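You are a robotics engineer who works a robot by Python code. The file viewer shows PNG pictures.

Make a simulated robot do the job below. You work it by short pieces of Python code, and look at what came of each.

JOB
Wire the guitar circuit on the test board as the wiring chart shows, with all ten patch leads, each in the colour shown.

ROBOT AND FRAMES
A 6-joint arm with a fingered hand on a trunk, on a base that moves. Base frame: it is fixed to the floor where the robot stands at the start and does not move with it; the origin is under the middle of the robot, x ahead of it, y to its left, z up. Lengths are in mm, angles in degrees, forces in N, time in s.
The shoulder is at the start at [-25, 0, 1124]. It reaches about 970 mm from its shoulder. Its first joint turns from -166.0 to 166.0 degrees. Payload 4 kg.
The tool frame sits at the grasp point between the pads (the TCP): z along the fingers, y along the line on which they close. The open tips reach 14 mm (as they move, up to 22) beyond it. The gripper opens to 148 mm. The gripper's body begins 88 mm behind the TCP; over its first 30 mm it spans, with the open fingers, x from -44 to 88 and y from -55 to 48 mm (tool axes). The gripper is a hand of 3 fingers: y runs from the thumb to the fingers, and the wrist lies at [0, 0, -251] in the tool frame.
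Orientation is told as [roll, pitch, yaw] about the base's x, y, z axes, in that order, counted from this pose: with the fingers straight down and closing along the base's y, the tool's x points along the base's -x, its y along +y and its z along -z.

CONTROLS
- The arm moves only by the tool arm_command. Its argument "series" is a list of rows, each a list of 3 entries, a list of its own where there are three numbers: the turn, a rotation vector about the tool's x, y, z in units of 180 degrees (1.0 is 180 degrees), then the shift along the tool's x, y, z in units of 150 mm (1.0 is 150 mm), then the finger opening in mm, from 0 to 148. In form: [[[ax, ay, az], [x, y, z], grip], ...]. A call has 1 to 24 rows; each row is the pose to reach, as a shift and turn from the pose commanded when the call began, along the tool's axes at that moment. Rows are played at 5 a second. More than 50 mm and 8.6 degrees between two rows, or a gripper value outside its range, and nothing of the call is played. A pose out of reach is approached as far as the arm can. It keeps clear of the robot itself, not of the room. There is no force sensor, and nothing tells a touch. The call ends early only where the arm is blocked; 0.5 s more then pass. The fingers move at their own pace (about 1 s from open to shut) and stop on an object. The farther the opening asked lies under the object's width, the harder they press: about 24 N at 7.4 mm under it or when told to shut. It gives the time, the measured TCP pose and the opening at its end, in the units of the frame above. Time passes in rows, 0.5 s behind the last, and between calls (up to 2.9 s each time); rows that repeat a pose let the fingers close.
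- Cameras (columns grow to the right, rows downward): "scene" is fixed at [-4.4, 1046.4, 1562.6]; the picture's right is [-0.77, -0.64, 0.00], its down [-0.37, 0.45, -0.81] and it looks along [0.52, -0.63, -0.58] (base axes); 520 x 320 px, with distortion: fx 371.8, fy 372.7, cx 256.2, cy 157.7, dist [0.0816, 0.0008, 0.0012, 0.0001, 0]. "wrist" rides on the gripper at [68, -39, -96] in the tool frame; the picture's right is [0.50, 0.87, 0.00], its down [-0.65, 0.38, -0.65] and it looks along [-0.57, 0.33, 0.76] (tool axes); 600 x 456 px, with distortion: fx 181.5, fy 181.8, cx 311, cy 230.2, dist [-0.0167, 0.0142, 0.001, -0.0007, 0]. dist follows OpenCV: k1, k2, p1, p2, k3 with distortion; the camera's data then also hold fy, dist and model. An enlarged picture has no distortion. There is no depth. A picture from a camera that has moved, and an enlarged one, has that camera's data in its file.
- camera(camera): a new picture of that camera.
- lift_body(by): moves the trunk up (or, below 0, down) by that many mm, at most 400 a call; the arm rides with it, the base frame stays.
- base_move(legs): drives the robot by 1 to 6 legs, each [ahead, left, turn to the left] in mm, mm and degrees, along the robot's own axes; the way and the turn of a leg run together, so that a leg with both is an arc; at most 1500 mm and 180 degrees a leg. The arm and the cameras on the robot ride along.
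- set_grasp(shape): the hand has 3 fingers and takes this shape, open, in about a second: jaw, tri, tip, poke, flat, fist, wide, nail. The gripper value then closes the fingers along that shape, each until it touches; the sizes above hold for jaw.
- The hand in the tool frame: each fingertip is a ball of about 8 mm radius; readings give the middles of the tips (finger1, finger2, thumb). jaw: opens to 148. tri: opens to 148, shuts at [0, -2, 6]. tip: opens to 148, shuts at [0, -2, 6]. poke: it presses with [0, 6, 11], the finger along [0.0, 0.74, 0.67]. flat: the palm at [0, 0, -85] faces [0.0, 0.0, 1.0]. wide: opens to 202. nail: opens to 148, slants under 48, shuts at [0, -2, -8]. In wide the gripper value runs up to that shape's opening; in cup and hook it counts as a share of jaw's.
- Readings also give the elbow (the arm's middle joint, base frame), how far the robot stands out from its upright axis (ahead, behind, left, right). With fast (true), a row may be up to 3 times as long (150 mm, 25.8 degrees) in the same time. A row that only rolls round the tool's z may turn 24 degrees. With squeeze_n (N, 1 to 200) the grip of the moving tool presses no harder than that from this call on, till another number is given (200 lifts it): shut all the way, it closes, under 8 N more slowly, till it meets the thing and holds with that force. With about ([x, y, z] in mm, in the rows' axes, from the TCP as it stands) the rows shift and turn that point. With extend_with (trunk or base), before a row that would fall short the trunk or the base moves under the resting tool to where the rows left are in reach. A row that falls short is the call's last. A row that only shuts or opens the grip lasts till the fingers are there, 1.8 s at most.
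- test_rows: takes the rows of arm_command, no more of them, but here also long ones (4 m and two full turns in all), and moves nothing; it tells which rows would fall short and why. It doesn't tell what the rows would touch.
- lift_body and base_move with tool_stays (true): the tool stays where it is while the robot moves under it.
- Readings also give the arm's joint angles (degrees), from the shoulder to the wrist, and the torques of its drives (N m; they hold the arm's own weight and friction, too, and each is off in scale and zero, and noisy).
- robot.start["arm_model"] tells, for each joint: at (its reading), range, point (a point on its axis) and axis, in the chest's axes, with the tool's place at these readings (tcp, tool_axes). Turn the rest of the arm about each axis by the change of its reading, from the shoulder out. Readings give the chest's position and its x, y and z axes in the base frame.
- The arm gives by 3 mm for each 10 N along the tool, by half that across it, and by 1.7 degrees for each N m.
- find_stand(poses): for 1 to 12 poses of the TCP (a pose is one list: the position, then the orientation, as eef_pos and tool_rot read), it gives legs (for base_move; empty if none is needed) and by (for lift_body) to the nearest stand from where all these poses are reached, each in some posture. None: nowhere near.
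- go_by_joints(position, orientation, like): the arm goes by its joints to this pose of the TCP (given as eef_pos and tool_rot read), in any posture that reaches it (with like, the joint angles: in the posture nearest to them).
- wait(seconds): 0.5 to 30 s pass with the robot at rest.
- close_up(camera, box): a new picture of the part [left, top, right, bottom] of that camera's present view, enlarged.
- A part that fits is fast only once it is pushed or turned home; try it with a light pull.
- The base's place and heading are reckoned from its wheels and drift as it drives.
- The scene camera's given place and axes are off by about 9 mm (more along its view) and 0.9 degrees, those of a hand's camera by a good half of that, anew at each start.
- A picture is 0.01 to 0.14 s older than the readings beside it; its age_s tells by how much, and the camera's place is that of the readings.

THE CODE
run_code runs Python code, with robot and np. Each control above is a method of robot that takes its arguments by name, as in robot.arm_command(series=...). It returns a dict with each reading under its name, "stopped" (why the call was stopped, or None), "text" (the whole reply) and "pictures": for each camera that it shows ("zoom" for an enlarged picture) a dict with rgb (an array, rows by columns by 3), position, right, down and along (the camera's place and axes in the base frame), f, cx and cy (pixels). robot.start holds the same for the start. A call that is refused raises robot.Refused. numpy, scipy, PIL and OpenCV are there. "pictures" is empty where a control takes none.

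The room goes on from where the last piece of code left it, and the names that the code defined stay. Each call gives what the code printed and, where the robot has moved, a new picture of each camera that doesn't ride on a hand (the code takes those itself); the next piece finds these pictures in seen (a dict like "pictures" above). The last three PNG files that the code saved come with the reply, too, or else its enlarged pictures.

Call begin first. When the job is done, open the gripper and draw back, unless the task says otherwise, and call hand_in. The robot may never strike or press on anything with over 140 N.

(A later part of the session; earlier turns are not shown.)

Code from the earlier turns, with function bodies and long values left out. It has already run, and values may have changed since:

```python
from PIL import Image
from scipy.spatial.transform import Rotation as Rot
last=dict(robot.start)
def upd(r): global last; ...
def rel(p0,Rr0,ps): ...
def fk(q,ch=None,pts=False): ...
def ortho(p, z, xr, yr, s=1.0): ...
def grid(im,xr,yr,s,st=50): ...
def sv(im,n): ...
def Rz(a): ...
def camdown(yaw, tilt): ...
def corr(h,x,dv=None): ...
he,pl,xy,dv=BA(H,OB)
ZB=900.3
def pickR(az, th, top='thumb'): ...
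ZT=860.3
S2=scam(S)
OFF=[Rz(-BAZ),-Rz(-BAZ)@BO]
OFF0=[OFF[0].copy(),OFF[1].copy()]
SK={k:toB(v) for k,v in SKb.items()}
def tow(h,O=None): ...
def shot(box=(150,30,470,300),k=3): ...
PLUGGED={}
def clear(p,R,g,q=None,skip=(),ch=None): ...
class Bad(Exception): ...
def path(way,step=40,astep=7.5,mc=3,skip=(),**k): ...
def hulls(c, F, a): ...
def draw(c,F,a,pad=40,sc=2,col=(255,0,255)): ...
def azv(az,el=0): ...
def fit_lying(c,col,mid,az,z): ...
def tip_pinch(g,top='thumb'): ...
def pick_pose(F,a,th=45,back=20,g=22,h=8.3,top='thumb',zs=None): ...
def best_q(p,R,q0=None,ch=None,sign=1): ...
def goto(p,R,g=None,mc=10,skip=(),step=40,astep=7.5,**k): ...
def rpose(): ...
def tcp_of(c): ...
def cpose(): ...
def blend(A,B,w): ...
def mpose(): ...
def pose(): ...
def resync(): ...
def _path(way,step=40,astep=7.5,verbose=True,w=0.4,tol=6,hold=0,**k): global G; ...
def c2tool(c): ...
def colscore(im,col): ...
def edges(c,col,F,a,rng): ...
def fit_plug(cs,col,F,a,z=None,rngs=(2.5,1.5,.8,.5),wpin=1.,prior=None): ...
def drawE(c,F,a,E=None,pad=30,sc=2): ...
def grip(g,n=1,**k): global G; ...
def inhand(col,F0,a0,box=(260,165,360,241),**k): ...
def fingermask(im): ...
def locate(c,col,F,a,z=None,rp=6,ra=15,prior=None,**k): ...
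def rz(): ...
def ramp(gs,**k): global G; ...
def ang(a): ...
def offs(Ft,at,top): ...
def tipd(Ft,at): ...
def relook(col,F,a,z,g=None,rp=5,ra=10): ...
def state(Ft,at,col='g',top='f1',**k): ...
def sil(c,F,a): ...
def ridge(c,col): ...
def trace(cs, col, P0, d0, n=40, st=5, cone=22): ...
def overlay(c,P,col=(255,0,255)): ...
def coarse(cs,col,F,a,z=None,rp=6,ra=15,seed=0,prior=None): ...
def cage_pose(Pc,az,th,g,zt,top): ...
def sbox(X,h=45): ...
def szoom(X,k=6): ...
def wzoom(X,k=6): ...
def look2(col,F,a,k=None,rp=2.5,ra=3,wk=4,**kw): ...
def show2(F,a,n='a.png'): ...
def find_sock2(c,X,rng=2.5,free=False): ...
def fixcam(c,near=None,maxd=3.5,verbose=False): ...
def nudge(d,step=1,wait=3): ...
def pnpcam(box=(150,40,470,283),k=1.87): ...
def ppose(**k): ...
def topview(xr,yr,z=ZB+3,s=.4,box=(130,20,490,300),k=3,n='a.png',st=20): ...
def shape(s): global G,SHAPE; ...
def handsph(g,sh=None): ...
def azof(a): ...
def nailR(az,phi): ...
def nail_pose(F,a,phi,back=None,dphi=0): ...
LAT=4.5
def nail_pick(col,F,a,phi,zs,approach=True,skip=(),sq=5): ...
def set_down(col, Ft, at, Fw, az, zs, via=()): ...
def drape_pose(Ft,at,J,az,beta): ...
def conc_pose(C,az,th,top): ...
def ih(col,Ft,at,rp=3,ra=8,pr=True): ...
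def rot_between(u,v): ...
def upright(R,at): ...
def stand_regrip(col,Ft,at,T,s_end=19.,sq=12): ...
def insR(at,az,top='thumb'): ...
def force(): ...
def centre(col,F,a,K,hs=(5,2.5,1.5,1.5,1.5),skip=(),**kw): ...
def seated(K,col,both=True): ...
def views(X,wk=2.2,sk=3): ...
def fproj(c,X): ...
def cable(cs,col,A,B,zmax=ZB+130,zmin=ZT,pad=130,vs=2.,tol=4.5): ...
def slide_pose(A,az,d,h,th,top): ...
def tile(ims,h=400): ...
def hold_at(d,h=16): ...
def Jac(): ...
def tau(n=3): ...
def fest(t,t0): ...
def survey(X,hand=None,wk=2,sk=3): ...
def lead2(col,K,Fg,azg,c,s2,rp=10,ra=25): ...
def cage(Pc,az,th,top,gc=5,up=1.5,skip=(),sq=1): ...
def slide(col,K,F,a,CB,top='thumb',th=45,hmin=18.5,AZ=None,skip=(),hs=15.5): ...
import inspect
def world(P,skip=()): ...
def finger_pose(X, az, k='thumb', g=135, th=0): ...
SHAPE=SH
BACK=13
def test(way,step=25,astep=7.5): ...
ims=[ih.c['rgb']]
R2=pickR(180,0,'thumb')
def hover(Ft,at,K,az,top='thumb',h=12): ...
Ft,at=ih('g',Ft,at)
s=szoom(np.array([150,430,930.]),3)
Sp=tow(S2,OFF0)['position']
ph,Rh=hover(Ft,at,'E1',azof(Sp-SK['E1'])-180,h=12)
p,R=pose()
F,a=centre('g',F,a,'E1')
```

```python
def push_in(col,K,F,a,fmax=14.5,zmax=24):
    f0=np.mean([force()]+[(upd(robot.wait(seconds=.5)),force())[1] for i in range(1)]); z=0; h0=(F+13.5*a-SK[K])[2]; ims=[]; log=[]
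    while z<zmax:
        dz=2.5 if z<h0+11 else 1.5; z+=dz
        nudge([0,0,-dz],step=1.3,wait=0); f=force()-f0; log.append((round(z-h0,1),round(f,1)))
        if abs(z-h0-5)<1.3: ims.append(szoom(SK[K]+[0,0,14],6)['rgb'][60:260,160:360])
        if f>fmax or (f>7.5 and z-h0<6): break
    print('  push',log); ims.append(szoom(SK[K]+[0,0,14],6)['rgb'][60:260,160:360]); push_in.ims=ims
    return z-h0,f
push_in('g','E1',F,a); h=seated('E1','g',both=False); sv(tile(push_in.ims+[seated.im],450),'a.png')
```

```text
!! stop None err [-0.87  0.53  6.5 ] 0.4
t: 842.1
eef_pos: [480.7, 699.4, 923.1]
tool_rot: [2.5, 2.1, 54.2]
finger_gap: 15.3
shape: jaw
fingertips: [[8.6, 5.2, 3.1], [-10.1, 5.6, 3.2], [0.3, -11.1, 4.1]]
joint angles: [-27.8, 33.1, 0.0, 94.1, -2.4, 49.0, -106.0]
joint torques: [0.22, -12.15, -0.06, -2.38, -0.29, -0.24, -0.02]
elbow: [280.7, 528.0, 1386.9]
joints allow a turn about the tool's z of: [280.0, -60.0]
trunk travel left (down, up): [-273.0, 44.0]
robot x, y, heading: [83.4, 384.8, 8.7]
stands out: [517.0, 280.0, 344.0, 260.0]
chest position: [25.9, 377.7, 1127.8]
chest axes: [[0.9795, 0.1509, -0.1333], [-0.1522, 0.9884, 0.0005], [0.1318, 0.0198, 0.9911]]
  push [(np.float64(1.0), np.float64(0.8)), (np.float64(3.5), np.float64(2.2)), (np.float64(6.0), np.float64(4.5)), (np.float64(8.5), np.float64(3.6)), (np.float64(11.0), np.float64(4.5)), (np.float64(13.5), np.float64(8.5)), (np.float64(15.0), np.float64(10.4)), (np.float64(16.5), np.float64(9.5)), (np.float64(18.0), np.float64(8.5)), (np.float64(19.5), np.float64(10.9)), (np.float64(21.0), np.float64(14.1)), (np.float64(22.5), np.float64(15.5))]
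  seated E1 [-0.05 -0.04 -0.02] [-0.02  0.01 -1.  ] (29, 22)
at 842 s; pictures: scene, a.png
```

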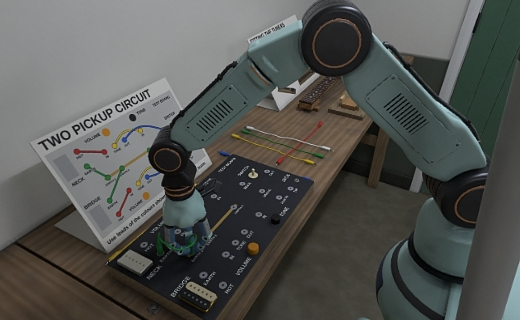

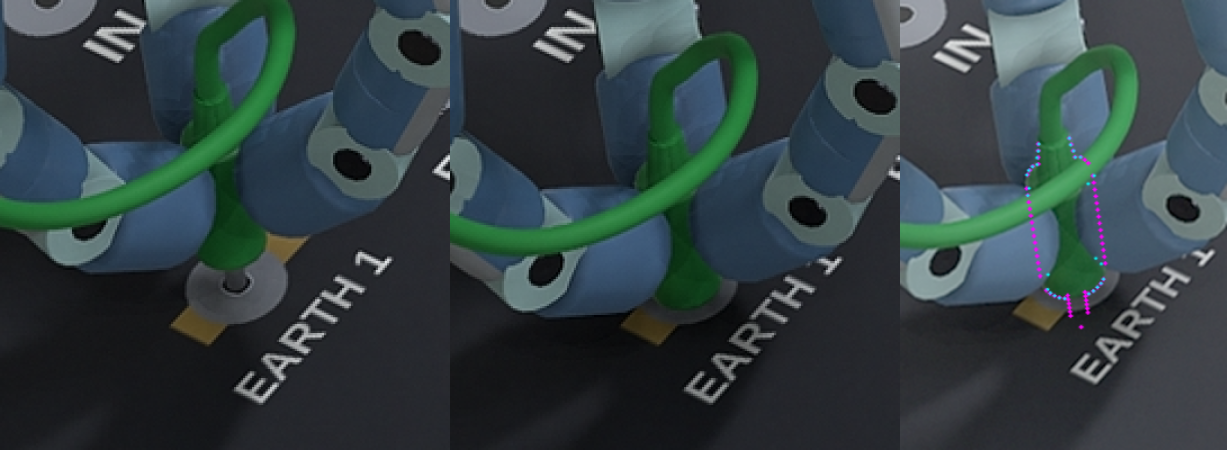

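```python
def release(K,col,g=26,up=75):
    resync(); ramp(list(np.linspace(13,g,8)),squeeze_n=5); p,R=pose(); t0=tau(1); 
    for z in (15,35,up):
        _path([(p+[0,0,z],R)],step=10,w=0); f=fest(tau(1),t0)
        if f[2]<-4: print('  snag?',z,f); break
    resync(); PLUGGED[K]=col; return seated(K,col)
release('E1','g'); seated('NE','g',both=False)
s=szoom(np.array([170,400,920.]),3); sv(tile([s['rgb'],shot((150,40,470,283),1.87)['rgb']],500),'a.png')
```

```text
!! stop None err [-1.25  1.16 -6.43] 0.3
t: 845.0
eef_pos: [480.9, 699.7, 931.8]
tool_rot: [2.6, 2.5, 54.2]
finger_gap: 26.8
shape: jaw
fingertips: [[17.5, 10.2, 4.7], [-17.4, 10.3, 6.2], [0.2, -21.3, 6.0]]
joint angles: [-27.9, 32.4, 0.0, 93.7, -2.4, 50.2, -106.0]
joint torques: [-0.69, -20.82, 0.07, -6.99, -0.06, 0.17, -0.05]
elbow: [281.6, 524.3, 1389.6]
joints allow a turn about the tool's z of: [270.0, -60.0]
trunk travel left (down, up): [-273.0, 44.0]
robot x, y, heading: [83.4, 384.8, 8.7]
stands out: [518.0, 279.0, 345.0, 260.0]
chest position: [28.4, 377.3, 1128.1]
chest axes: [[0.9794, 0.1508, -0.1342], [-0.1522, 0.9884, 0.0], [0.1327, 0.0204, 0.991]]
  seated E1 [-0.01 -0.02 -0.22] [-0.  0. -1.] (94, 86)
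  seated NE [-0.03 -0.1   0.26] [-0.    0.01 -1.  ] (53, 52)
at 847 s; pictures: scene, a.png
```

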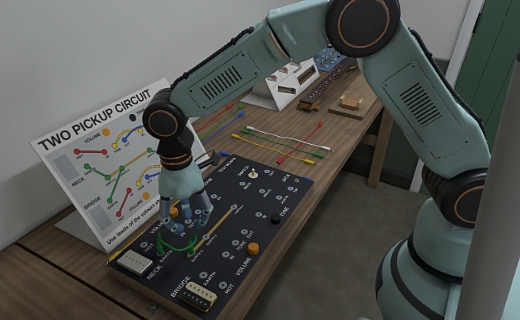

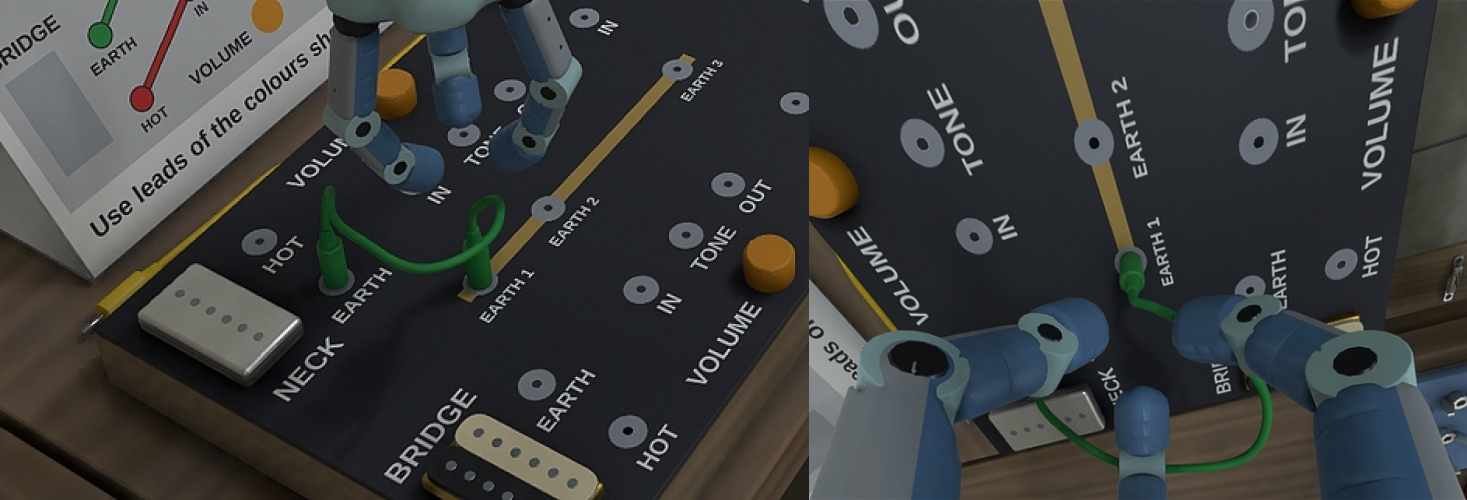

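```python
def nudge(d,step=1,wait=3):
    _path([(pose()[0]+d,pose()[1])],w=0,step=step,tol=14)
    if wait: upd(robot.wait(seconds=wait))
def release(K,col,g=26,up=75):
    ramp(list(np.linspace(13,g,8)),squeeze_n=5); p,R=pose(); t0=tau(1); 
    for z in (15,35,up):
        _path([(p+[0,0,z],R)],step=10,w=0,tol=10); f=fest(tau(1),t0)
        if f[2]<-4: print('  snag?',z,f)
    PLUGGED[K]=col; return seated(K,col)
p,R=pose(); path([(p+[0,0,60],R)],verbose=False)
c,s2=survey([180,380,ZB+30],hand=[150,380,1130],wk=2,sk=3)
CABLES={}
CABLES['G1']=cable([c,s2],'g',SK['NE']+[0,0,38],SK['E1']+[0,0,38]); print(CABLES['G1'][::4].round().astype(int).tolist())
c,s2=survey([200,-170,ZT],hand=[150,-150,1130],wk=1.5,sk=3)
cR=shot((110,0,510,330),2.4)
sv(grid(ortho(cR,ZT+3,(-20,540),(-420,80),.5),(-20,540),(-420,80),.5,50),'a.png')
```

```text
[[198, 418, 939], [190, 424, 956], [178, 435, 968], [164, 442, 980], [147, 446, 988], [127, 449, 988], [108, 446, 990], [98, 430, 988], [99, 411, 983], [108, 398, 972], [117, 390, 956], [128, 384, 940]]
at 855 s; pictures: scene, a.png
```

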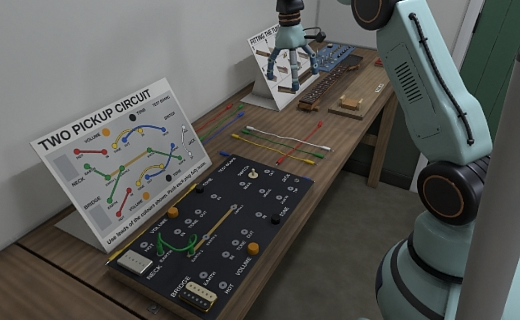

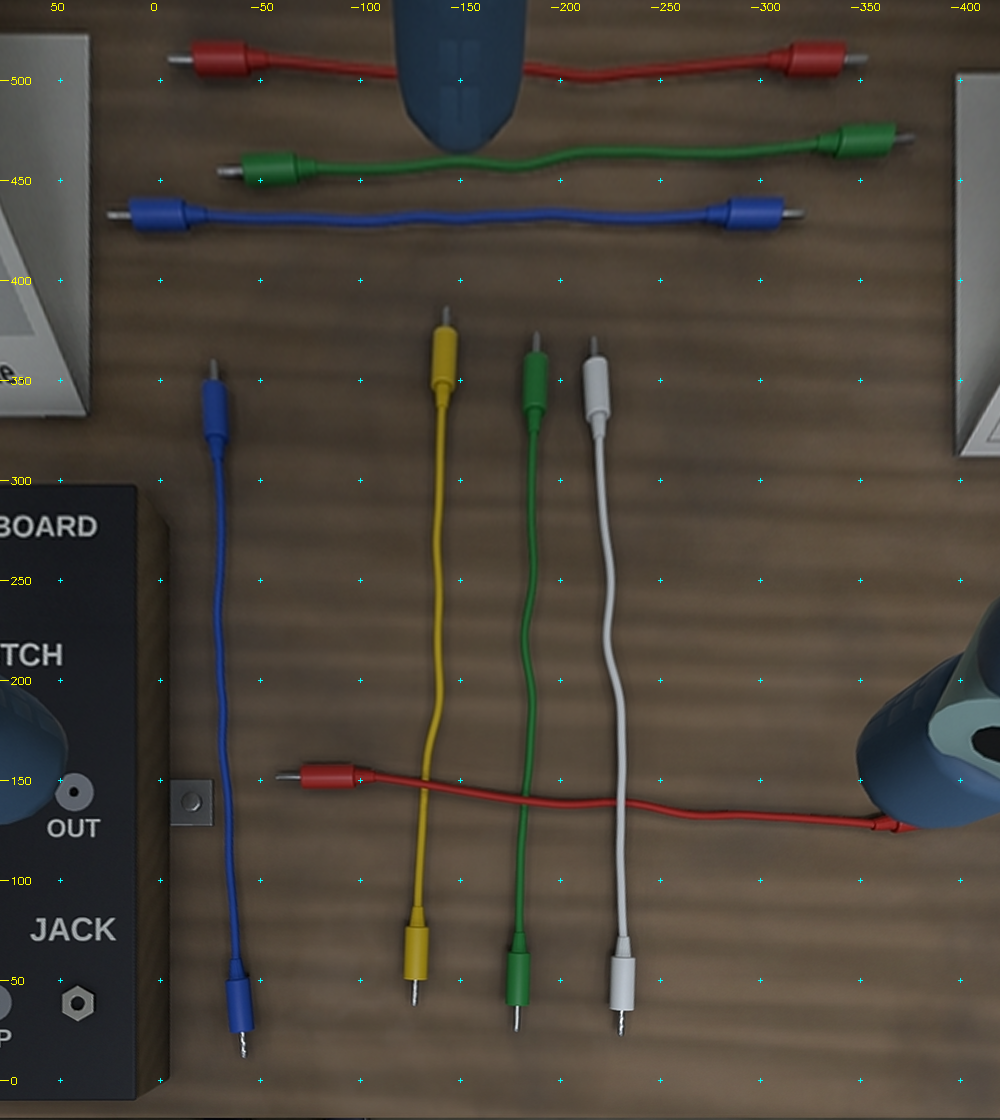

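```python
import re
def tpose(p,R):
    p0,R0_=pose(); mid=np.array([p[0]+20,p[1],1000.])
    ps=[blend((p0,R0_),(mid,R),t) for t in np.linspace(0,1,9)[1:]]+[(mid+(np.array(p)-mid)*t,R) for t in (.33,.66,1)]
    t=robot.test_rows(series=rel(p0,R0_,[(x[0],x[1],30) for x in ps]))['text']
    return t.split('\n')[0][:150]
for v in (40,160,260,340):
    for u,z,th in ((-50,875,0),(-55,890,-25),(-30,870,-18),(-35,815,-20)):
        R=pickR(180,th,'thumb'); p=np.array([u,v,z],float); print(v,u,z,th,best_q(p,R),tpose(p,R))
```

```text
40 -50 875 0 [ 19.02  16.07   0.   143.03  10.59  13.82 -30.53] every row is in reach
40 -55 890 -25 None would fall short: row 8, 9, 10, 11 (row 8: joint 3 at its end (1 is at the shoulder); short by 25.0 mm and 6.0 degrees; the last pose is in reach with
40 -30 870 -18 None would fall short: row 9, 10, 11 (row 9: joint 3 at its end (1 is at the shoulder); short by 18.0 mm and 0.0 degrees; the last pose is in reach with th
40 -35 815 -20 None would fall short: row 9, 10, 11 (row 9: joint 3 at its end (1 is at the shoulder); short by 62.0 mm and 0.0 degrees; the last pose is in reach with th
160 -50 875 0 None every row is in reach
160 -55 890 -25 None would fall short: row 7, 8, 9, 10, 11 (row 7: joint 3 at its end (1 is at the shoulder); short by 16.0 mm and 3.0 degrees; the last pose is in reach w
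160 -30 870 -18 None would fall short: row 8, 9, 10, 11 (row 8: joint 3 at its end (1 is at the shoulder); short by 10.0 mm and 2.0 degrees; the last pose is in reach with
160 -35 815 -20 None would fall short: row 8, 9, 10, 11 (row 8: joint 3 at its end (1 is at the shoulder); short by 24.0 mm and 4.0 degrees; no clear posture reaches the l
260 -50 875 0 [-23.82  16.59   0.   142.3  -12.59  14.37  34.45] every row is in reach
260 -55 890 -25 None would fall short: row 7, 8, 9, 10, 11 (row 7: joint 3 at its end (1 is at the shoulder); short by 16.0 mm and 2.0 degrees; the last pose is in reach w
260 -30 870 -18 None would fall short: row 10, 11 (row 10: joint 3 at its end (1 is at the shoulder); short by 44.0 mm and 0.0 degrees; the last pose is in reach with the 
260 -35 815 -20 None would fall short: row 9, 10, 11 (row 9: joint 3 at its end (1 is at the shoulder); short by 49.0 mm and 0.0 degrees; the last pose is in reach with th
340 -50 875 0 [-36.31  20.19   0.   135.51 -14.36  18.61  48.31] every row is in reach
340 -55 890 -25 None would fall short: row 10, 11 (row 10: joint 3 at its end (1 is at the shoulder); short by 32.0 mm and 0.0 degrees; the last pose is in reach with the 
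340 -30 870 -18 [ -42.32   20.79    0.    143.47 -103.6    17.14  142.17] every row is in reach
340 -35 815 -20 None every row is in reach
at 855 s; pictures: scene
```

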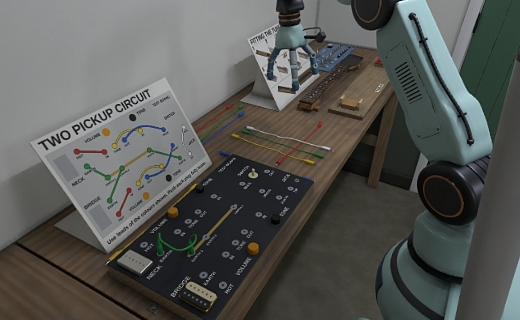

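```python
def disc(n=2):
    out=[]
    for i in range(n):
        c0=tow(corr(robot.camera(camera='wrist')['pictures']['wrist'],he)); 
        q=pnpcam(); pt,Rt=tcp_of(q); pm,Rm=mpose(); out.append(np.r_[pt-pm,np.degrees(Rot.from_matrix(Rt@Rm.T).as_rotvec()),q['n']])
    return np.mean(out,0)
def rebase(ahead,left=0,turn=0,at_=(110,230,1090.)):
    global OFF
    if SHAPE!='jaw': shape('jaw')
    goto(np.array(at_),camdown(0,8),135,hold=2,verbose=False); d0=disc(); print('  before',d0.round(2))
    r=upd(robot.base_move(legs=[[ahead,left,turn]])); print('  stopped',r['stopped'],r['robot x, y, heading']); resync()
    goto(np.array(at_),camdown(0,8),135,hold=2,verbose=False,w=.8)
    for it in range(2):
        d1=disc(); print('  after',d1.round(2)); e=d1-d0*[1,1,1,1,1,1,0]; Q=Rz(e[5]); pm=mpose()[0]
        OFF=(Q@OFF[0],Q@(OFF[1]-pm)+pm+[e[0],e[1],0]); resync()
    print('  chest',OFF[0]@np.array(last['chest position'])+OFF[1],disc(1).round(2))
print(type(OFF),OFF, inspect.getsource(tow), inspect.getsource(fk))
```

```text
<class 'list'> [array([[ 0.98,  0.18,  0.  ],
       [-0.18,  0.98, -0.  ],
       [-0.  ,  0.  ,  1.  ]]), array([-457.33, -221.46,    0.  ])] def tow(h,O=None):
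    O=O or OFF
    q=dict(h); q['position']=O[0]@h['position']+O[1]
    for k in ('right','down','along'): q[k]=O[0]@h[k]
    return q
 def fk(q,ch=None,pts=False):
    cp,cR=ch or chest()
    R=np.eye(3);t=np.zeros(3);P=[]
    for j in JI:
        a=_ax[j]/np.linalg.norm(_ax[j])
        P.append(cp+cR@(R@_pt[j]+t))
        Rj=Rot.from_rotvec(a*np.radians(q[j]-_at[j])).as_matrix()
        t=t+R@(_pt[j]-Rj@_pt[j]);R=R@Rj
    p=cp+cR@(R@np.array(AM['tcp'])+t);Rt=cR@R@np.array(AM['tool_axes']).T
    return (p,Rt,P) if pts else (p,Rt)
at 855 s; pictures: none, as the robot has not moved
```

```python
rebase(-105)
print(last['joint angles'])
```

```text
before [ 0.02 -0.54 -0.05  0.04 -0.06 -0.05 18.  ]
  stopped None [-25.0, 367.7, 8.7]
  after [-0.62 -0.16  1.36  0.08 -0.12  0.   19.  ]
  after [-0.   -0.53  1.37  0.08 -0.13 -0.05 19.  ]
  chest [-470.15  149.47 1127.1 ] [ 0.02 -0.54  1.37  0.08 -0.13 -0.05 19.  ]
[-9.9, 27.7, 0.0, 72.3, -0.1, 80.3, -51.3]
at 861 s; pictures: scene, 1679_zoom.png, 1682_zoom.png, 1687_zoom.png
```

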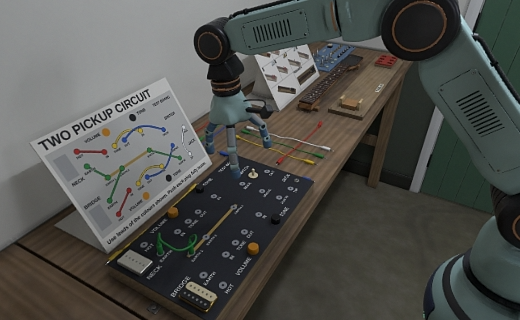

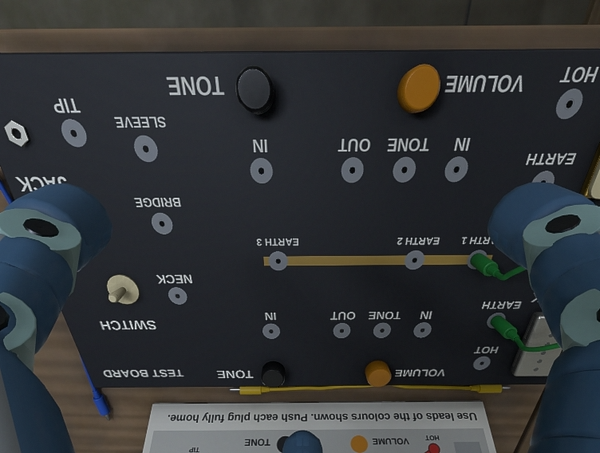

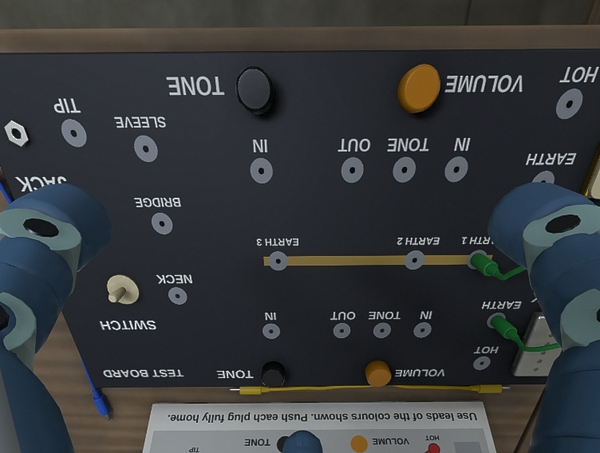

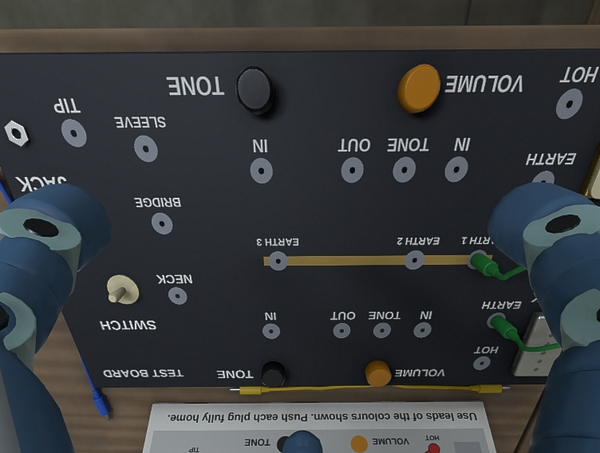

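```python
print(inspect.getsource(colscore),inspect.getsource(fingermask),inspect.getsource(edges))
c,s2=survey([60,-200,ZT],hand=[50,-200,1000],wk=2.2,sk=3)
F,a=locate(c,'w',np.array([36,-231,ZT+6.]),azv(180),z=ZT+6,rp=4,ra=8); print(F,azof(a),fit_plug.info)
sv(drawE(c,F,a,fit_plug.E[0],pad=150),'a.png')
SH=SHAPE;SHAPE='nail'
for phi in range(0,360,60):
    p,R=nail_pose(F,a,phi); q=best_q(p,R); print(phi,q,[x for x in clear(p,R,30,q) if 'bench' not in x[1]][:2])
SHAPE=SH
```

```text
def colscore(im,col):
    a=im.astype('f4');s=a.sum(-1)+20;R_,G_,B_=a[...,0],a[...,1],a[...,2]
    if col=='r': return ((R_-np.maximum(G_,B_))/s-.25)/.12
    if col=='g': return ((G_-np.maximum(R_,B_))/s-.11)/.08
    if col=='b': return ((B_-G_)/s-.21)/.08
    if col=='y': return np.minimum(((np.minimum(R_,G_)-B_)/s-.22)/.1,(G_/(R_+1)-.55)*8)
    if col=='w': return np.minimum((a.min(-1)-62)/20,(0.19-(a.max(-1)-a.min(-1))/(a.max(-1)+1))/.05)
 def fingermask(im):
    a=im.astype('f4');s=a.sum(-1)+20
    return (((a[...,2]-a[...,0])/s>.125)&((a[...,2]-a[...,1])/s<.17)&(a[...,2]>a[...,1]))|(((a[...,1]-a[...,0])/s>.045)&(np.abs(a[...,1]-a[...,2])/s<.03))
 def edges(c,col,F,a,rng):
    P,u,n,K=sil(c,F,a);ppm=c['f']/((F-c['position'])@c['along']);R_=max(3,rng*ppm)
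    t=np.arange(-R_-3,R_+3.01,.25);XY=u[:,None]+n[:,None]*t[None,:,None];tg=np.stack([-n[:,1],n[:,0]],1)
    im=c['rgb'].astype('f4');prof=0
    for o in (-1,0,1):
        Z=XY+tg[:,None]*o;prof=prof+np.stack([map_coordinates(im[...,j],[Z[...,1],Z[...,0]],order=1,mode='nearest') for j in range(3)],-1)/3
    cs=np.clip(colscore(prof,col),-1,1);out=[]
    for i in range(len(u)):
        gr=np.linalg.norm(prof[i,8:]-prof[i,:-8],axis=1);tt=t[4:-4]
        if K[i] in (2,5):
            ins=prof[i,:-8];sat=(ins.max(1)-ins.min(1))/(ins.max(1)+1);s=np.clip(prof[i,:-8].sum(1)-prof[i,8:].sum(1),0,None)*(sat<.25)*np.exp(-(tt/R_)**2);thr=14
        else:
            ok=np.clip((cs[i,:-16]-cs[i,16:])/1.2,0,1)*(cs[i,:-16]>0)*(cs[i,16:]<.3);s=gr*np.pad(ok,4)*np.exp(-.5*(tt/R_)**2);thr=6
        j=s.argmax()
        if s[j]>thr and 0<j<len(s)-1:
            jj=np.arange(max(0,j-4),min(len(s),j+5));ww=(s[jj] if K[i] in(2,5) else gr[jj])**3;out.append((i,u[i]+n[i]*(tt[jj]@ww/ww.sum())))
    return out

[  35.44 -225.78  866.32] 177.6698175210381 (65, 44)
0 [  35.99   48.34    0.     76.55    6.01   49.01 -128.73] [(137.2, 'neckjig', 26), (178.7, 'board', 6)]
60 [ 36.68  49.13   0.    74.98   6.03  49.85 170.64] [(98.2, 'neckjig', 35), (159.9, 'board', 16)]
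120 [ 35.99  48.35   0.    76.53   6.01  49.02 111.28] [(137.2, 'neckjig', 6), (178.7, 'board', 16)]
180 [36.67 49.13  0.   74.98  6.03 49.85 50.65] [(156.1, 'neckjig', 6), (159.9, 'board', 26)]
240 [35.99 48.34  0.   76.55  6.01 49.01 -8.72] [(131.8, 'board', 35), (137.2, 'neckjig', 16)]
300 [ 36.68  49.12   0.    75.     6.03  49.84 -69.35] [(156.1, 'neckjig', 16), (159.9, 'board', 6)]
at 864 s; pictures: scene, a.png
```

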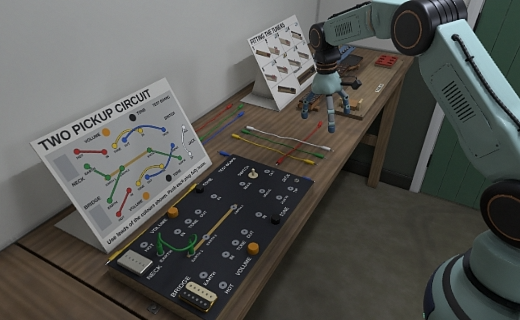

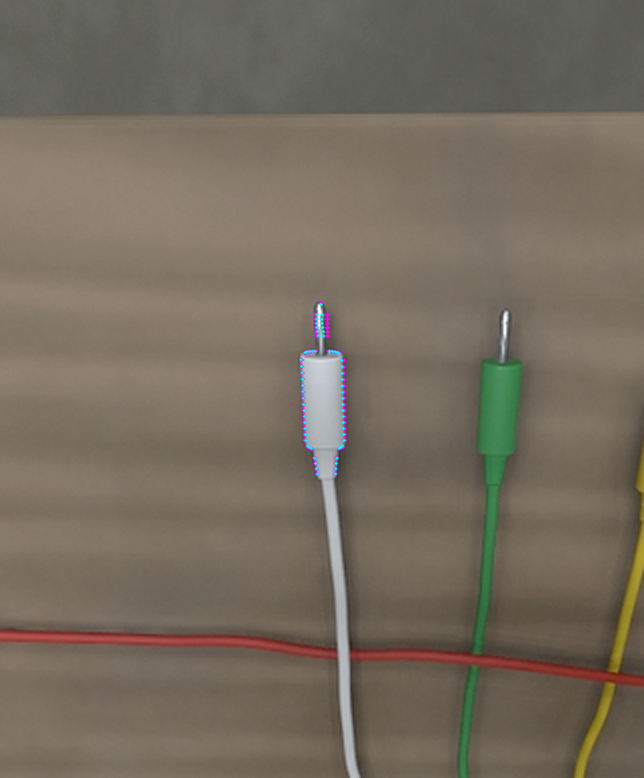

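```python
Ft,at=nail_pick('w',F,a,240,ZT); i0=np.array(Image.open('a.png'))
p0,R=pose()
path([(p0+[15,0,60],R),(np.array([110,-222,1060.]),R),(np.array([150,-200,1190.]),R)],step=12,hold=2)
Ft,at=ih('w',Ft,at)
sv(tile([i0[:,-594:],ih.c['rgb'],szoom(np.array([170,-200,1020.]),2)['rgb']],450),'a.png')
```

```text
refit [-0.02 -0.1   0.07] 0.5 (35, 34)
  down -2 1.7 [ 1.7   0.27 -1.01]
   r [16.1 18.6 17.4] z [-7.9 -8.4 -8.9] 19.3 872.3
  held [-38.44  -0.83  23.73] [-0.53 -0.85  0.04] 87.5 (23, 20) [51.  35.6 52.4] r [13.4 15.5 15.5] z [ -9.8  -8.6 -10.5] 16.6 873.8
Traceback (most recent call last):
  File "code146", line 3, in <module>
    path([(p0+[15,0,60],R),(np.array([110,-222,1060.]),R),(np.array([150,-200,1190.]),R)],step=12,hold=2)
    ~~~~^^^^^^^^^^^^^^^^^^^^^^^^^^^^^^^^^^^^^^^^^^^^^^^^^^^^^^^^^^^^^^^^^^^^^^^^^^^^^^^^^^^^^^^^^^^^^^^^^
  File "code22", line 74, in path
    if we>2 or worst[0]<mc or q[3]<12: raise Bad(f'refused: reach {we:.1f} clear {worst} jump {jump:.0f} q {q}')
                                       ^^^^^^^^^^^^^^^^^^^^^^^^^^^^^^^^^^^^^^^^^^^^^^^^^^^^^^^^^^^^^^^^^^^^^^^^^
Bad: refused: reach 28.5 clear (32.0, 'bench', 10) jump 14 q [ 31.33  49.77   0.    18.     3.99 104.84   0.35]
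at 874 s; pictures: scene, a.png
```

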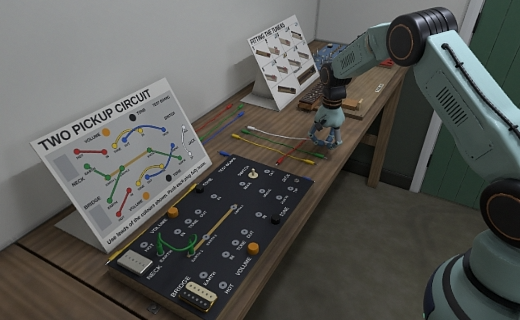

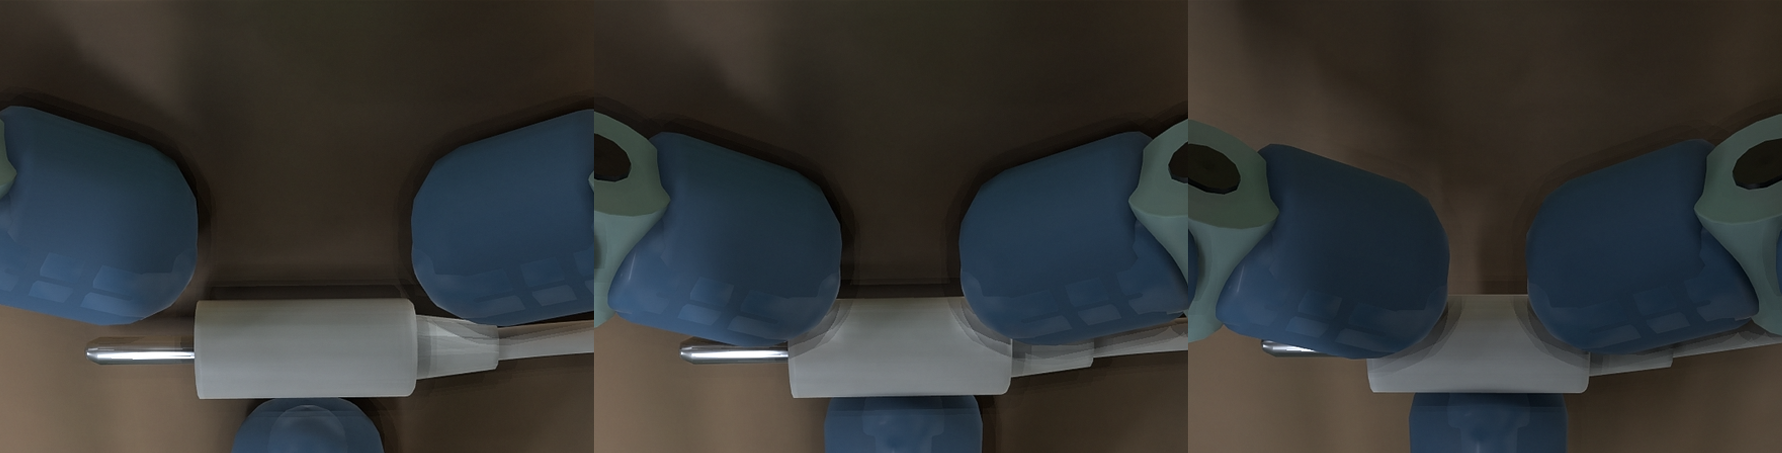

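```python
def nail_nom(phi):
    at=azv(phi); single=min((30,150,270),key=lambda f:abs(np.cos(np.radians(f-phi)))); return at*(BACK+1)+LAT*azv(single)+[0,0,-4.5],at
Ft,at=nail_nom(240); print(Ft,at)
p0,R=pose(); Rl=nailR(-90,240)
path([(p0+[15,0,60],R),(np.array([100,-222,1050.]),R),(np.array([100,-190,1180.]),R)],step=12,hold=2)
i1=szoom(np.array([170,-200,1020.]),2)['rgb']; print(rz())
path([(np.array([105,0,1225.]),blend((p0,R),(p0,Rl),.5)[1]),(np.array([110,190,1225.]),Rl)],step=15,hold=4); print(rz())
sv(tile([i1,szoom(np.array([110,220,1060.]),2)['rgb'],shot()['rgb']],450),'a.png')
```

```text
[-10.9   -9.87  -4.5 ] [-0.5  -0.87  0.  ]
at [  99.66 -189.65 1179.98] gap 16.2 q [33. 39.  0. 39.  4. 95. -2.] clr (32.0, 'bench', 10)
('r', array([13.4, 15.5, 15.5]), 'z', array([ -9.4,  -8.6, -10.5]), 16.2, 880.4)
at [ 109.67  189.86 1225.34] gap 16.2 q [ -6.  19.   0.  63.  -1.  90. -55.] clr (303.8, 'switch', 10)
('r', array([13.4, 15.5, 15.5]), 'z', array([ -9.4,  -8.6, -10.5]), 16.2, 887.8)
at 888 s; pictures: scene, a.png
```

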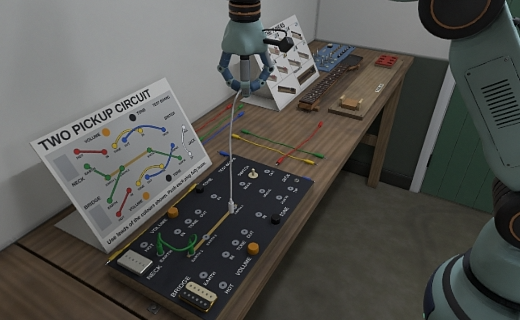

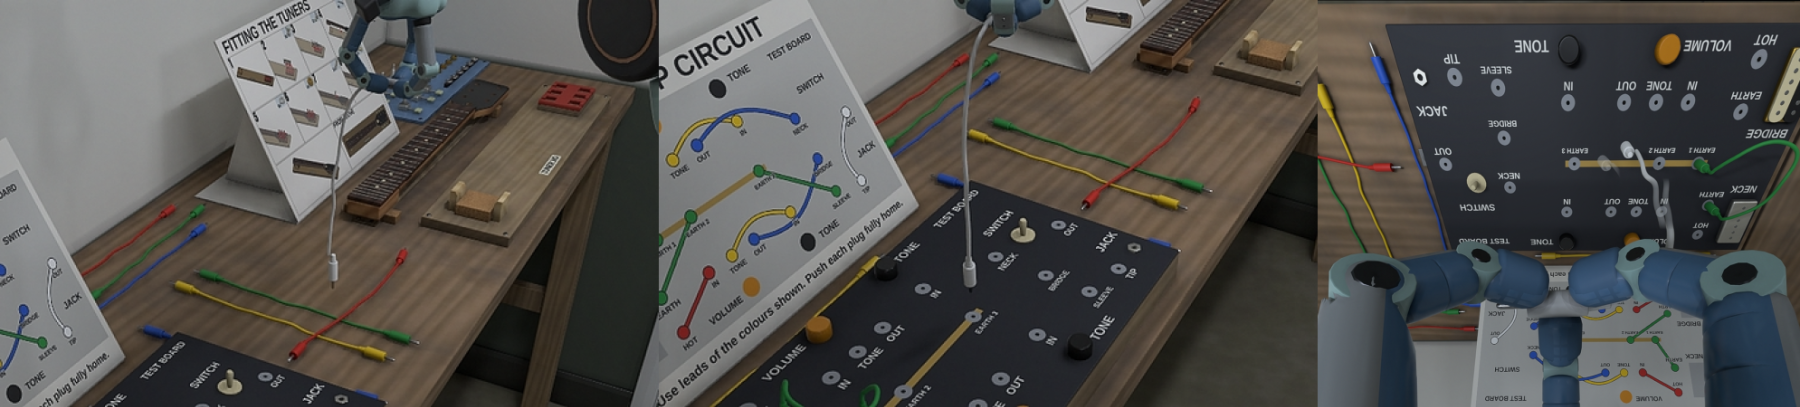

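```python
def layA(Ft,at,u,vJ=-47,beta=35,z0=None):
    Rl=nailR(-90,azof(at)); way=[(np.array([u,v,z],float),Rl) for v,z in ((190,1175),(130,1130),(60,1060),(0,985),(-40,935))]
    way+=[drape_pose(Ft,at,[u,vJ,ZB+12],-90,0)]+[drape_pose(Ft,at,[u,vJ,ZB+12-9*t],-90,beta*t) for t in (.33,.66,1)]
    path(way,step=10,astep=4,hold=2)
layA(Ft,at,110)
s=szoom(np.array([110,90,900.]),2.5); sv(tile([s['rgb'],szoom(np.array([110,-50,890.]),6)['rgb'],shot()['rgb']],450),'a.png')
```

```text
at [105.45 -60.79 887.78] gap 15.9 q [  32.   55.    0.   64.   34.   78. -108.] clr (18.7, 'bench', 23)
at 903 s; pictures: scene, a.png
```

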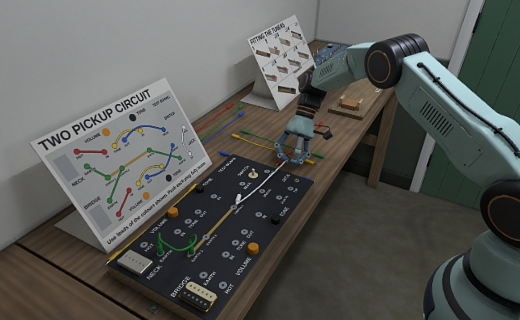

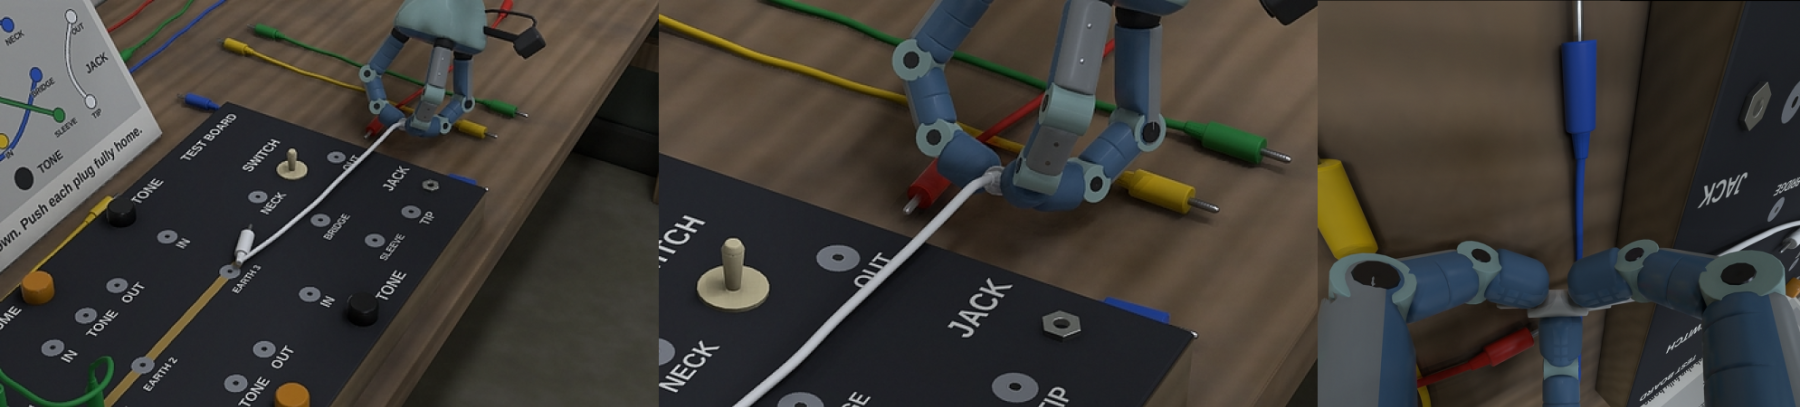

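```python
def let_lean(col,J,az,back=45):
    ramp(list(np.linspace(16,40,12)),squeeze_n=5)
    p,R=pose(); path([(p-R[:,2]*back,R)],step=10,hold=3,w=.5,verbose=False)
    a=azv(az,-50); F=np.array(J,float)-azv(az)*8+a*34
    c=wzoom(F-a*15,3); s=fixcam(szoom(F+[0,0,20],6),F)
    F,a=locate([c,s],col,F,a,rp=10,ra=20); print('  F',F,'az',round(azof(a)),'tilt',round(np.degrees(np.arccos(-a[2]))),'tip z',round((F+13.5*a)[2]-ZT,1),fit_plug.info,[len(e) for e in fit_plug.E])
    sv(tile([drawE(c,F,a,fit_plug.E[0],pad=130),drawE(s,F,a,fit_plug.E[1],pad=100)],450),'a.png'); let_lean.c=c; let_lean.s=s
    return F,a
F,a=let_lean('w',[110,-47,ZB],-90)
```

```text
F [111.69 -77.12 867.88] az -96 tilt 63 tip z 1.5 (118, 63) [60, 58]
at 908 s; pictures: scene, a.png
```

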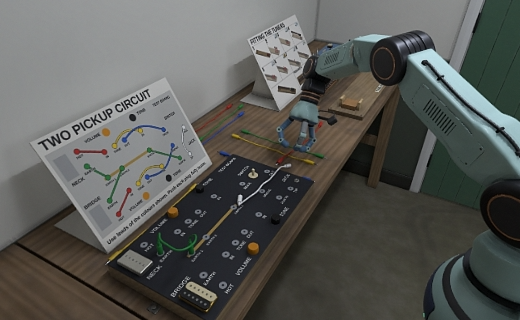

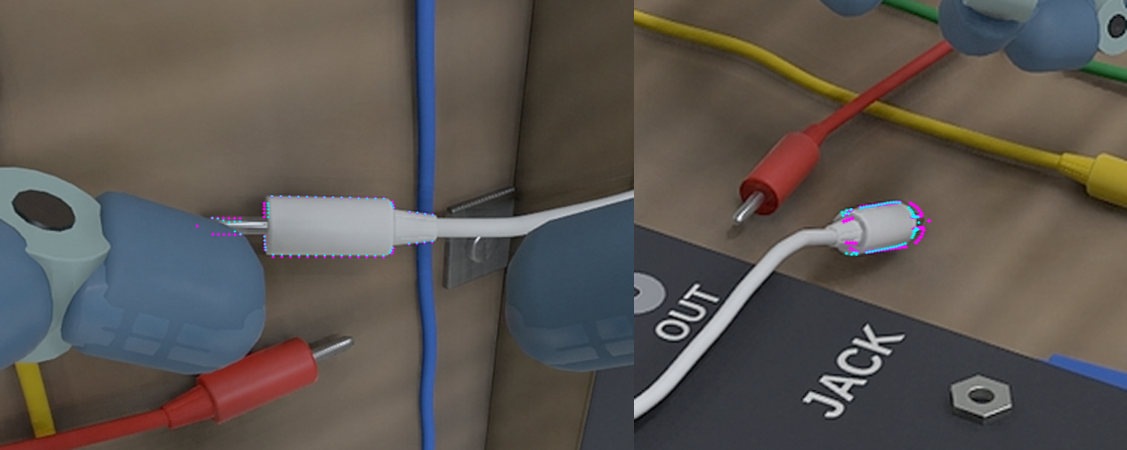

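```python
def conc_plan(F,a,az=None,SG=17.5,tops=('thumb','f1'),mc=1.2,g=22,skip=(),pr=True):
    az=azof(a) if az is None else az; al=np.degrees(np.arctan2(a@azv(az),-a[2])); SH=globals()['SHAPE']; out=[]
    for top in tops:
        for th in np.arange(round(al),-32,-2.):
            n=azv(az,al) ; C=F-a*SG+n*1.0
            p,R=conc_pose(C,az,th,top)
            cl=min(clear(p-R[:,2]*b,R,gg,None,skip)[0] for b,gg in ((0,g),(0,14),(12,g),(30,g)))
            if cl[0]>=mc and th<=40:
                q=best_q(p,R); q2=best_q(p-R[:,2]*40,R)
                if q is not None and q2 is not None and abs(q[6])<160 and clear(p,R,g,q,skip)[0][0]>=mc:
                    out.append((al-th+abs(q[6])/100,top,th,p,R)); 
                    if pr: print('  ',top,'th',th,'mis',round(al-th),cl,q.round())
                    break
    return min(out,key=lambda o:o[0])[1:]
p,R=pose(); path([(p+[0,0,70],R)],verbose=False); shape('jaw'); grip(24,1,squeeze_n=200)
top,th,p,R=conc_plan(F,a,tops=('thumb','f1','f2'))
sv(szoom(F,6)['rgb'],'a.png')
```

```text
thumb th 33.0 mis 30 (1.2, 'board', 6) [  6.  44.   0.  88. -44.  50. -59.]
   f1 th 17.0 mis 46 (5.0, 'bench', 10) [ 12.  41.   0.  87. -22.  44. 158.]
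   f2 th 33.0 mis 30 (1.2, 'board', 26) [  6.  44.   0.  88. -44.  50.  61.]
at 913 s; pictures: scene, a.png
```

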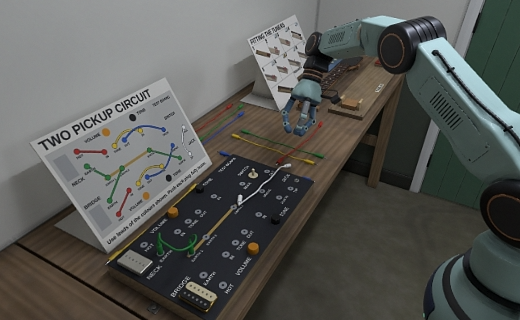

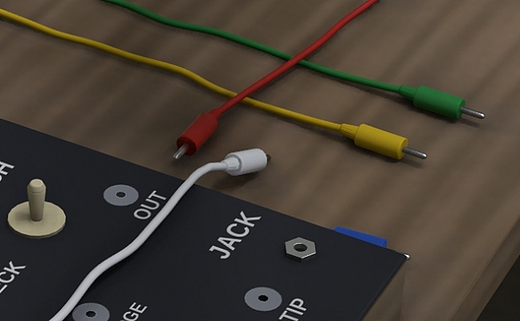

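```python
def conc_grab(col,F,a,th,top,az=None,SG=17.5,g=22,skip=(),cs=None,up=1.0,via=None):
    az=azof(a) if az is None else az; al=np.degrees(np.arctan2(a@azv(az),-a[2]))
    p,R=conc_pose(F-a*SG+azv(az,al)*up,az,th,top)
    goto(p-R[:,2]*45+[0,0,15],R,g,verbose=False,skip=skip,mc=5); path([(p-R[:,2]*30,R)],step=12,hold=2,w=.6,verbose=False,mc=0,skip=skip)
    c2=wzoom(F-a*15,4); s=let_lean.s
    tipz=(F+13.5*a)[2]; onb=abs(tipz-ZT-1.5)<2.5 and (F+13.5*a)[0]>-19
    pri=(lambda F_,a_:[((F_+13.5*a_)[2]-ZT-1.2)/.7]) if onb else None
    F2,a2=locate([c2,s] if cs is None else [c2]+cs,col,F,a,rp=2.5,ra=4,prior=pri); print('  refit',(F2-F).round(1),(a2-a).round(2),fit_plug.info,[len(e) for e in fit_plug.E])
    ims=[drawE(c2,F2,a2,fit_plug.E[0],pad=120)]
    if np.linalg.norm((F2-a2*SG)-(F-a*SG))>5 or len(fit_plug.E[0])<20: sv(ims[0],'a.png'); raise Bad('doubtful refit')
    F,a=F2,a2; p,R=conc_pose(F-a*SG+azv(az,al)*up,az,th,top); p=p+.7*(pose()[0]-tcp_of(c2)[0])
    path([(p-R[:,2]*10,R)],step=8,w=0,mc=-1.5,verbose=False,skip=skip); path([(p,R)],step=4,hold=1,w=0,mc=-1.5,verbose=False,skip=skip)
    Ft,at=R.T@(F-p),R.T@a; ims.append(shot((260,162,360,238),6)['rgb'])
    ramp(list(np.linspace(g,8,13))+[8]*3,squeeze_n=5); Ft,at=ih2(col,Ft,at); ims.append(ih.c['rgb'])
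    sv(tile(ims,450),'a.png'); return Ft,at
def ih2(col,Ft,at,rp=3,ra=8,pr=True):
    # in-hand fit with the prior that the axis runs through the middle of the ring
    t=np.array(last['fingertips']); Cc=np.array([0,0,t[:,2].mean()])
    def pri(F,a): d=Cc-F; d=d-(d@a)*a; return list(d/1.2)
    c=c2tool(shot((260,162,360,238),6)); Ft,at=locate(c,col,Ft,at,rp=rp,ra=ra,prior=pri); ih.c=c
    if pr: print('  ',Ft.round(1),at.round(2),'ang',ang(at),'s',((t-Ft)@at).round(1),'d',tipd(Ft,at),fit_plug.info,'gap',last['finger_gap'])
    return Ft,at
Ft,at=conc_grab('w',F,a,29,'thumb')
```

```text
refit [ 2.9  1.2 -0.7] [-0.01 -0.01  0.02] (109, 67) [48, 61]
   [-1.2 -9.4 22.1] [ 0.   -0.57  0.82] ang 34.9 s [-22.4 -24.3 -12.4] d [13.  10.5 13.6] (33, 31) gap 15.9
at 922 s; pictures: scene, a.png
```

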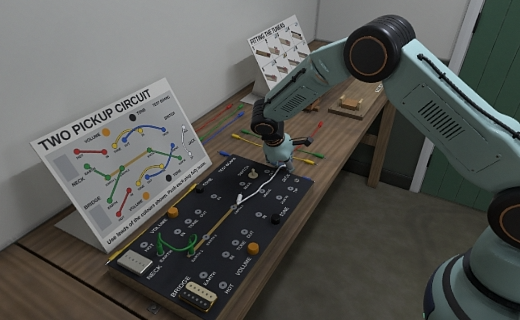

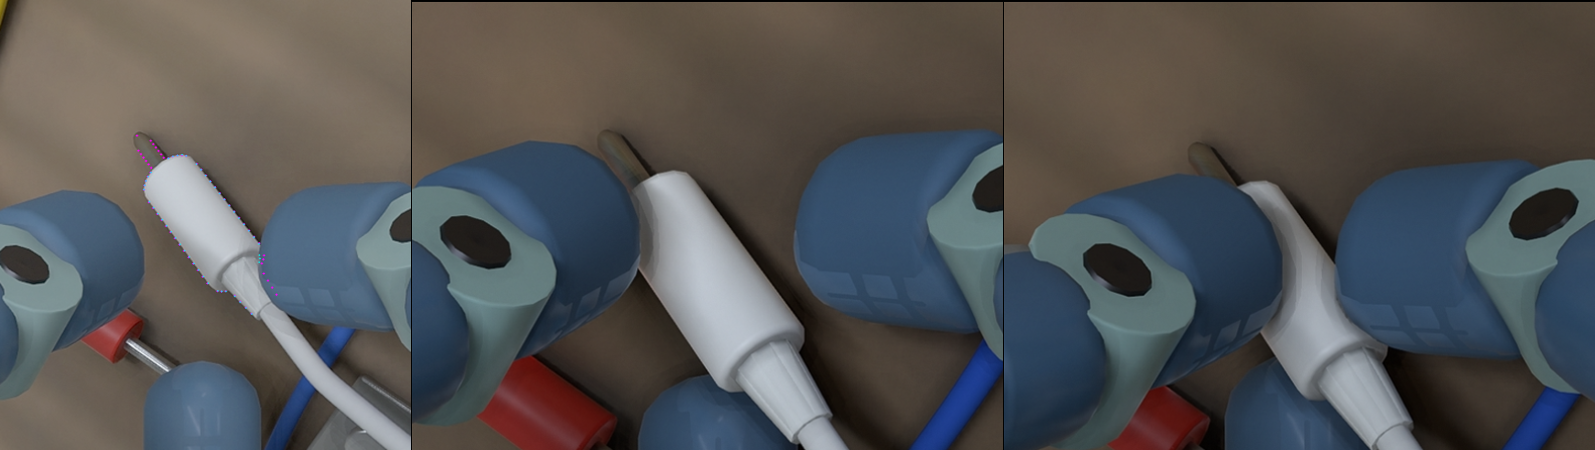

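```python
def align(col,Ft,at,goal=16,n=3,lo=2.5):
    grip(8,3,squeeze_n=12); Ft,at=ih2(col,Ft,at)
    for i in range(n):
        s=((np.array(last['fingertips'])-Ft)@at)
        if ang(at)<goal or s.mean()<-23.5: break
        grip(8,2,squeeze_n=lo); grip(8,3,squeeze_n=14); Ft,at=ih2(col,Ft,at,ra=12)
    return Ft,at
p,R=pose(); R2=pickR(-96,0,'thumb')
path([(p+[0,0,15],R),(p+[0,5,40],blend((p,R),(p,R2),.6)[1]),(p+[0,15,70],R2)],step=6,astep=3,hold=1,mc=-1.5)
Ft,at=ih2('w',Ft,at); i1=ih.c['rgb']
Ft,at=align('w',Ft,at)
sv(tile([i1,ih.c['rgb'],szoom(np.array([110,70,900.]),2.5)['rgb']],450),'a.png')
```

```text
at [115.81 -42.56 951.17] gap 14.9 q [  18.   36.    0.   82.    3.   55. -105.] clr (6.6, 'board', 6)
   [-0.7 -7.3 23.5] [ 0.03 -0.48  0.88] ang 28.5 s [-23.  -24.1 -14.3] d [12.4 11.3 14.2] (31, 30) gap 14.9
   [-0.6 -6.9 22.9] [ 0.01 -0.44  0.9 ] ang 26.2 s [-23.  -23.5 -16.6] d [11.7 10.4 12.2] (29, 25) gap 15.8
   [-1.  -6.4 23. ] [-0.02 -0.38  0.92] ang 22.5 s [-22.4 -21.6 -15.9] d [11.1 10.7 11.6] (27, 24) gap 15.0
   [-1.1 -5.9 23.2] [-0.02 -0.35  0.94] ang 20.6 s [-21.4 -21.4 -16.2] d [10.5 11.  11.6] (29, 26) gap 15.1
   [-1.1 -5.  23.5] [-0.02 -0.32  0.95] ang 18.6 s [-22.1 -21.  -17.5] d [10.9 11.  11.2] (29, 25) gap 15.0
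at 933 s; pictures: scene, a.png
```

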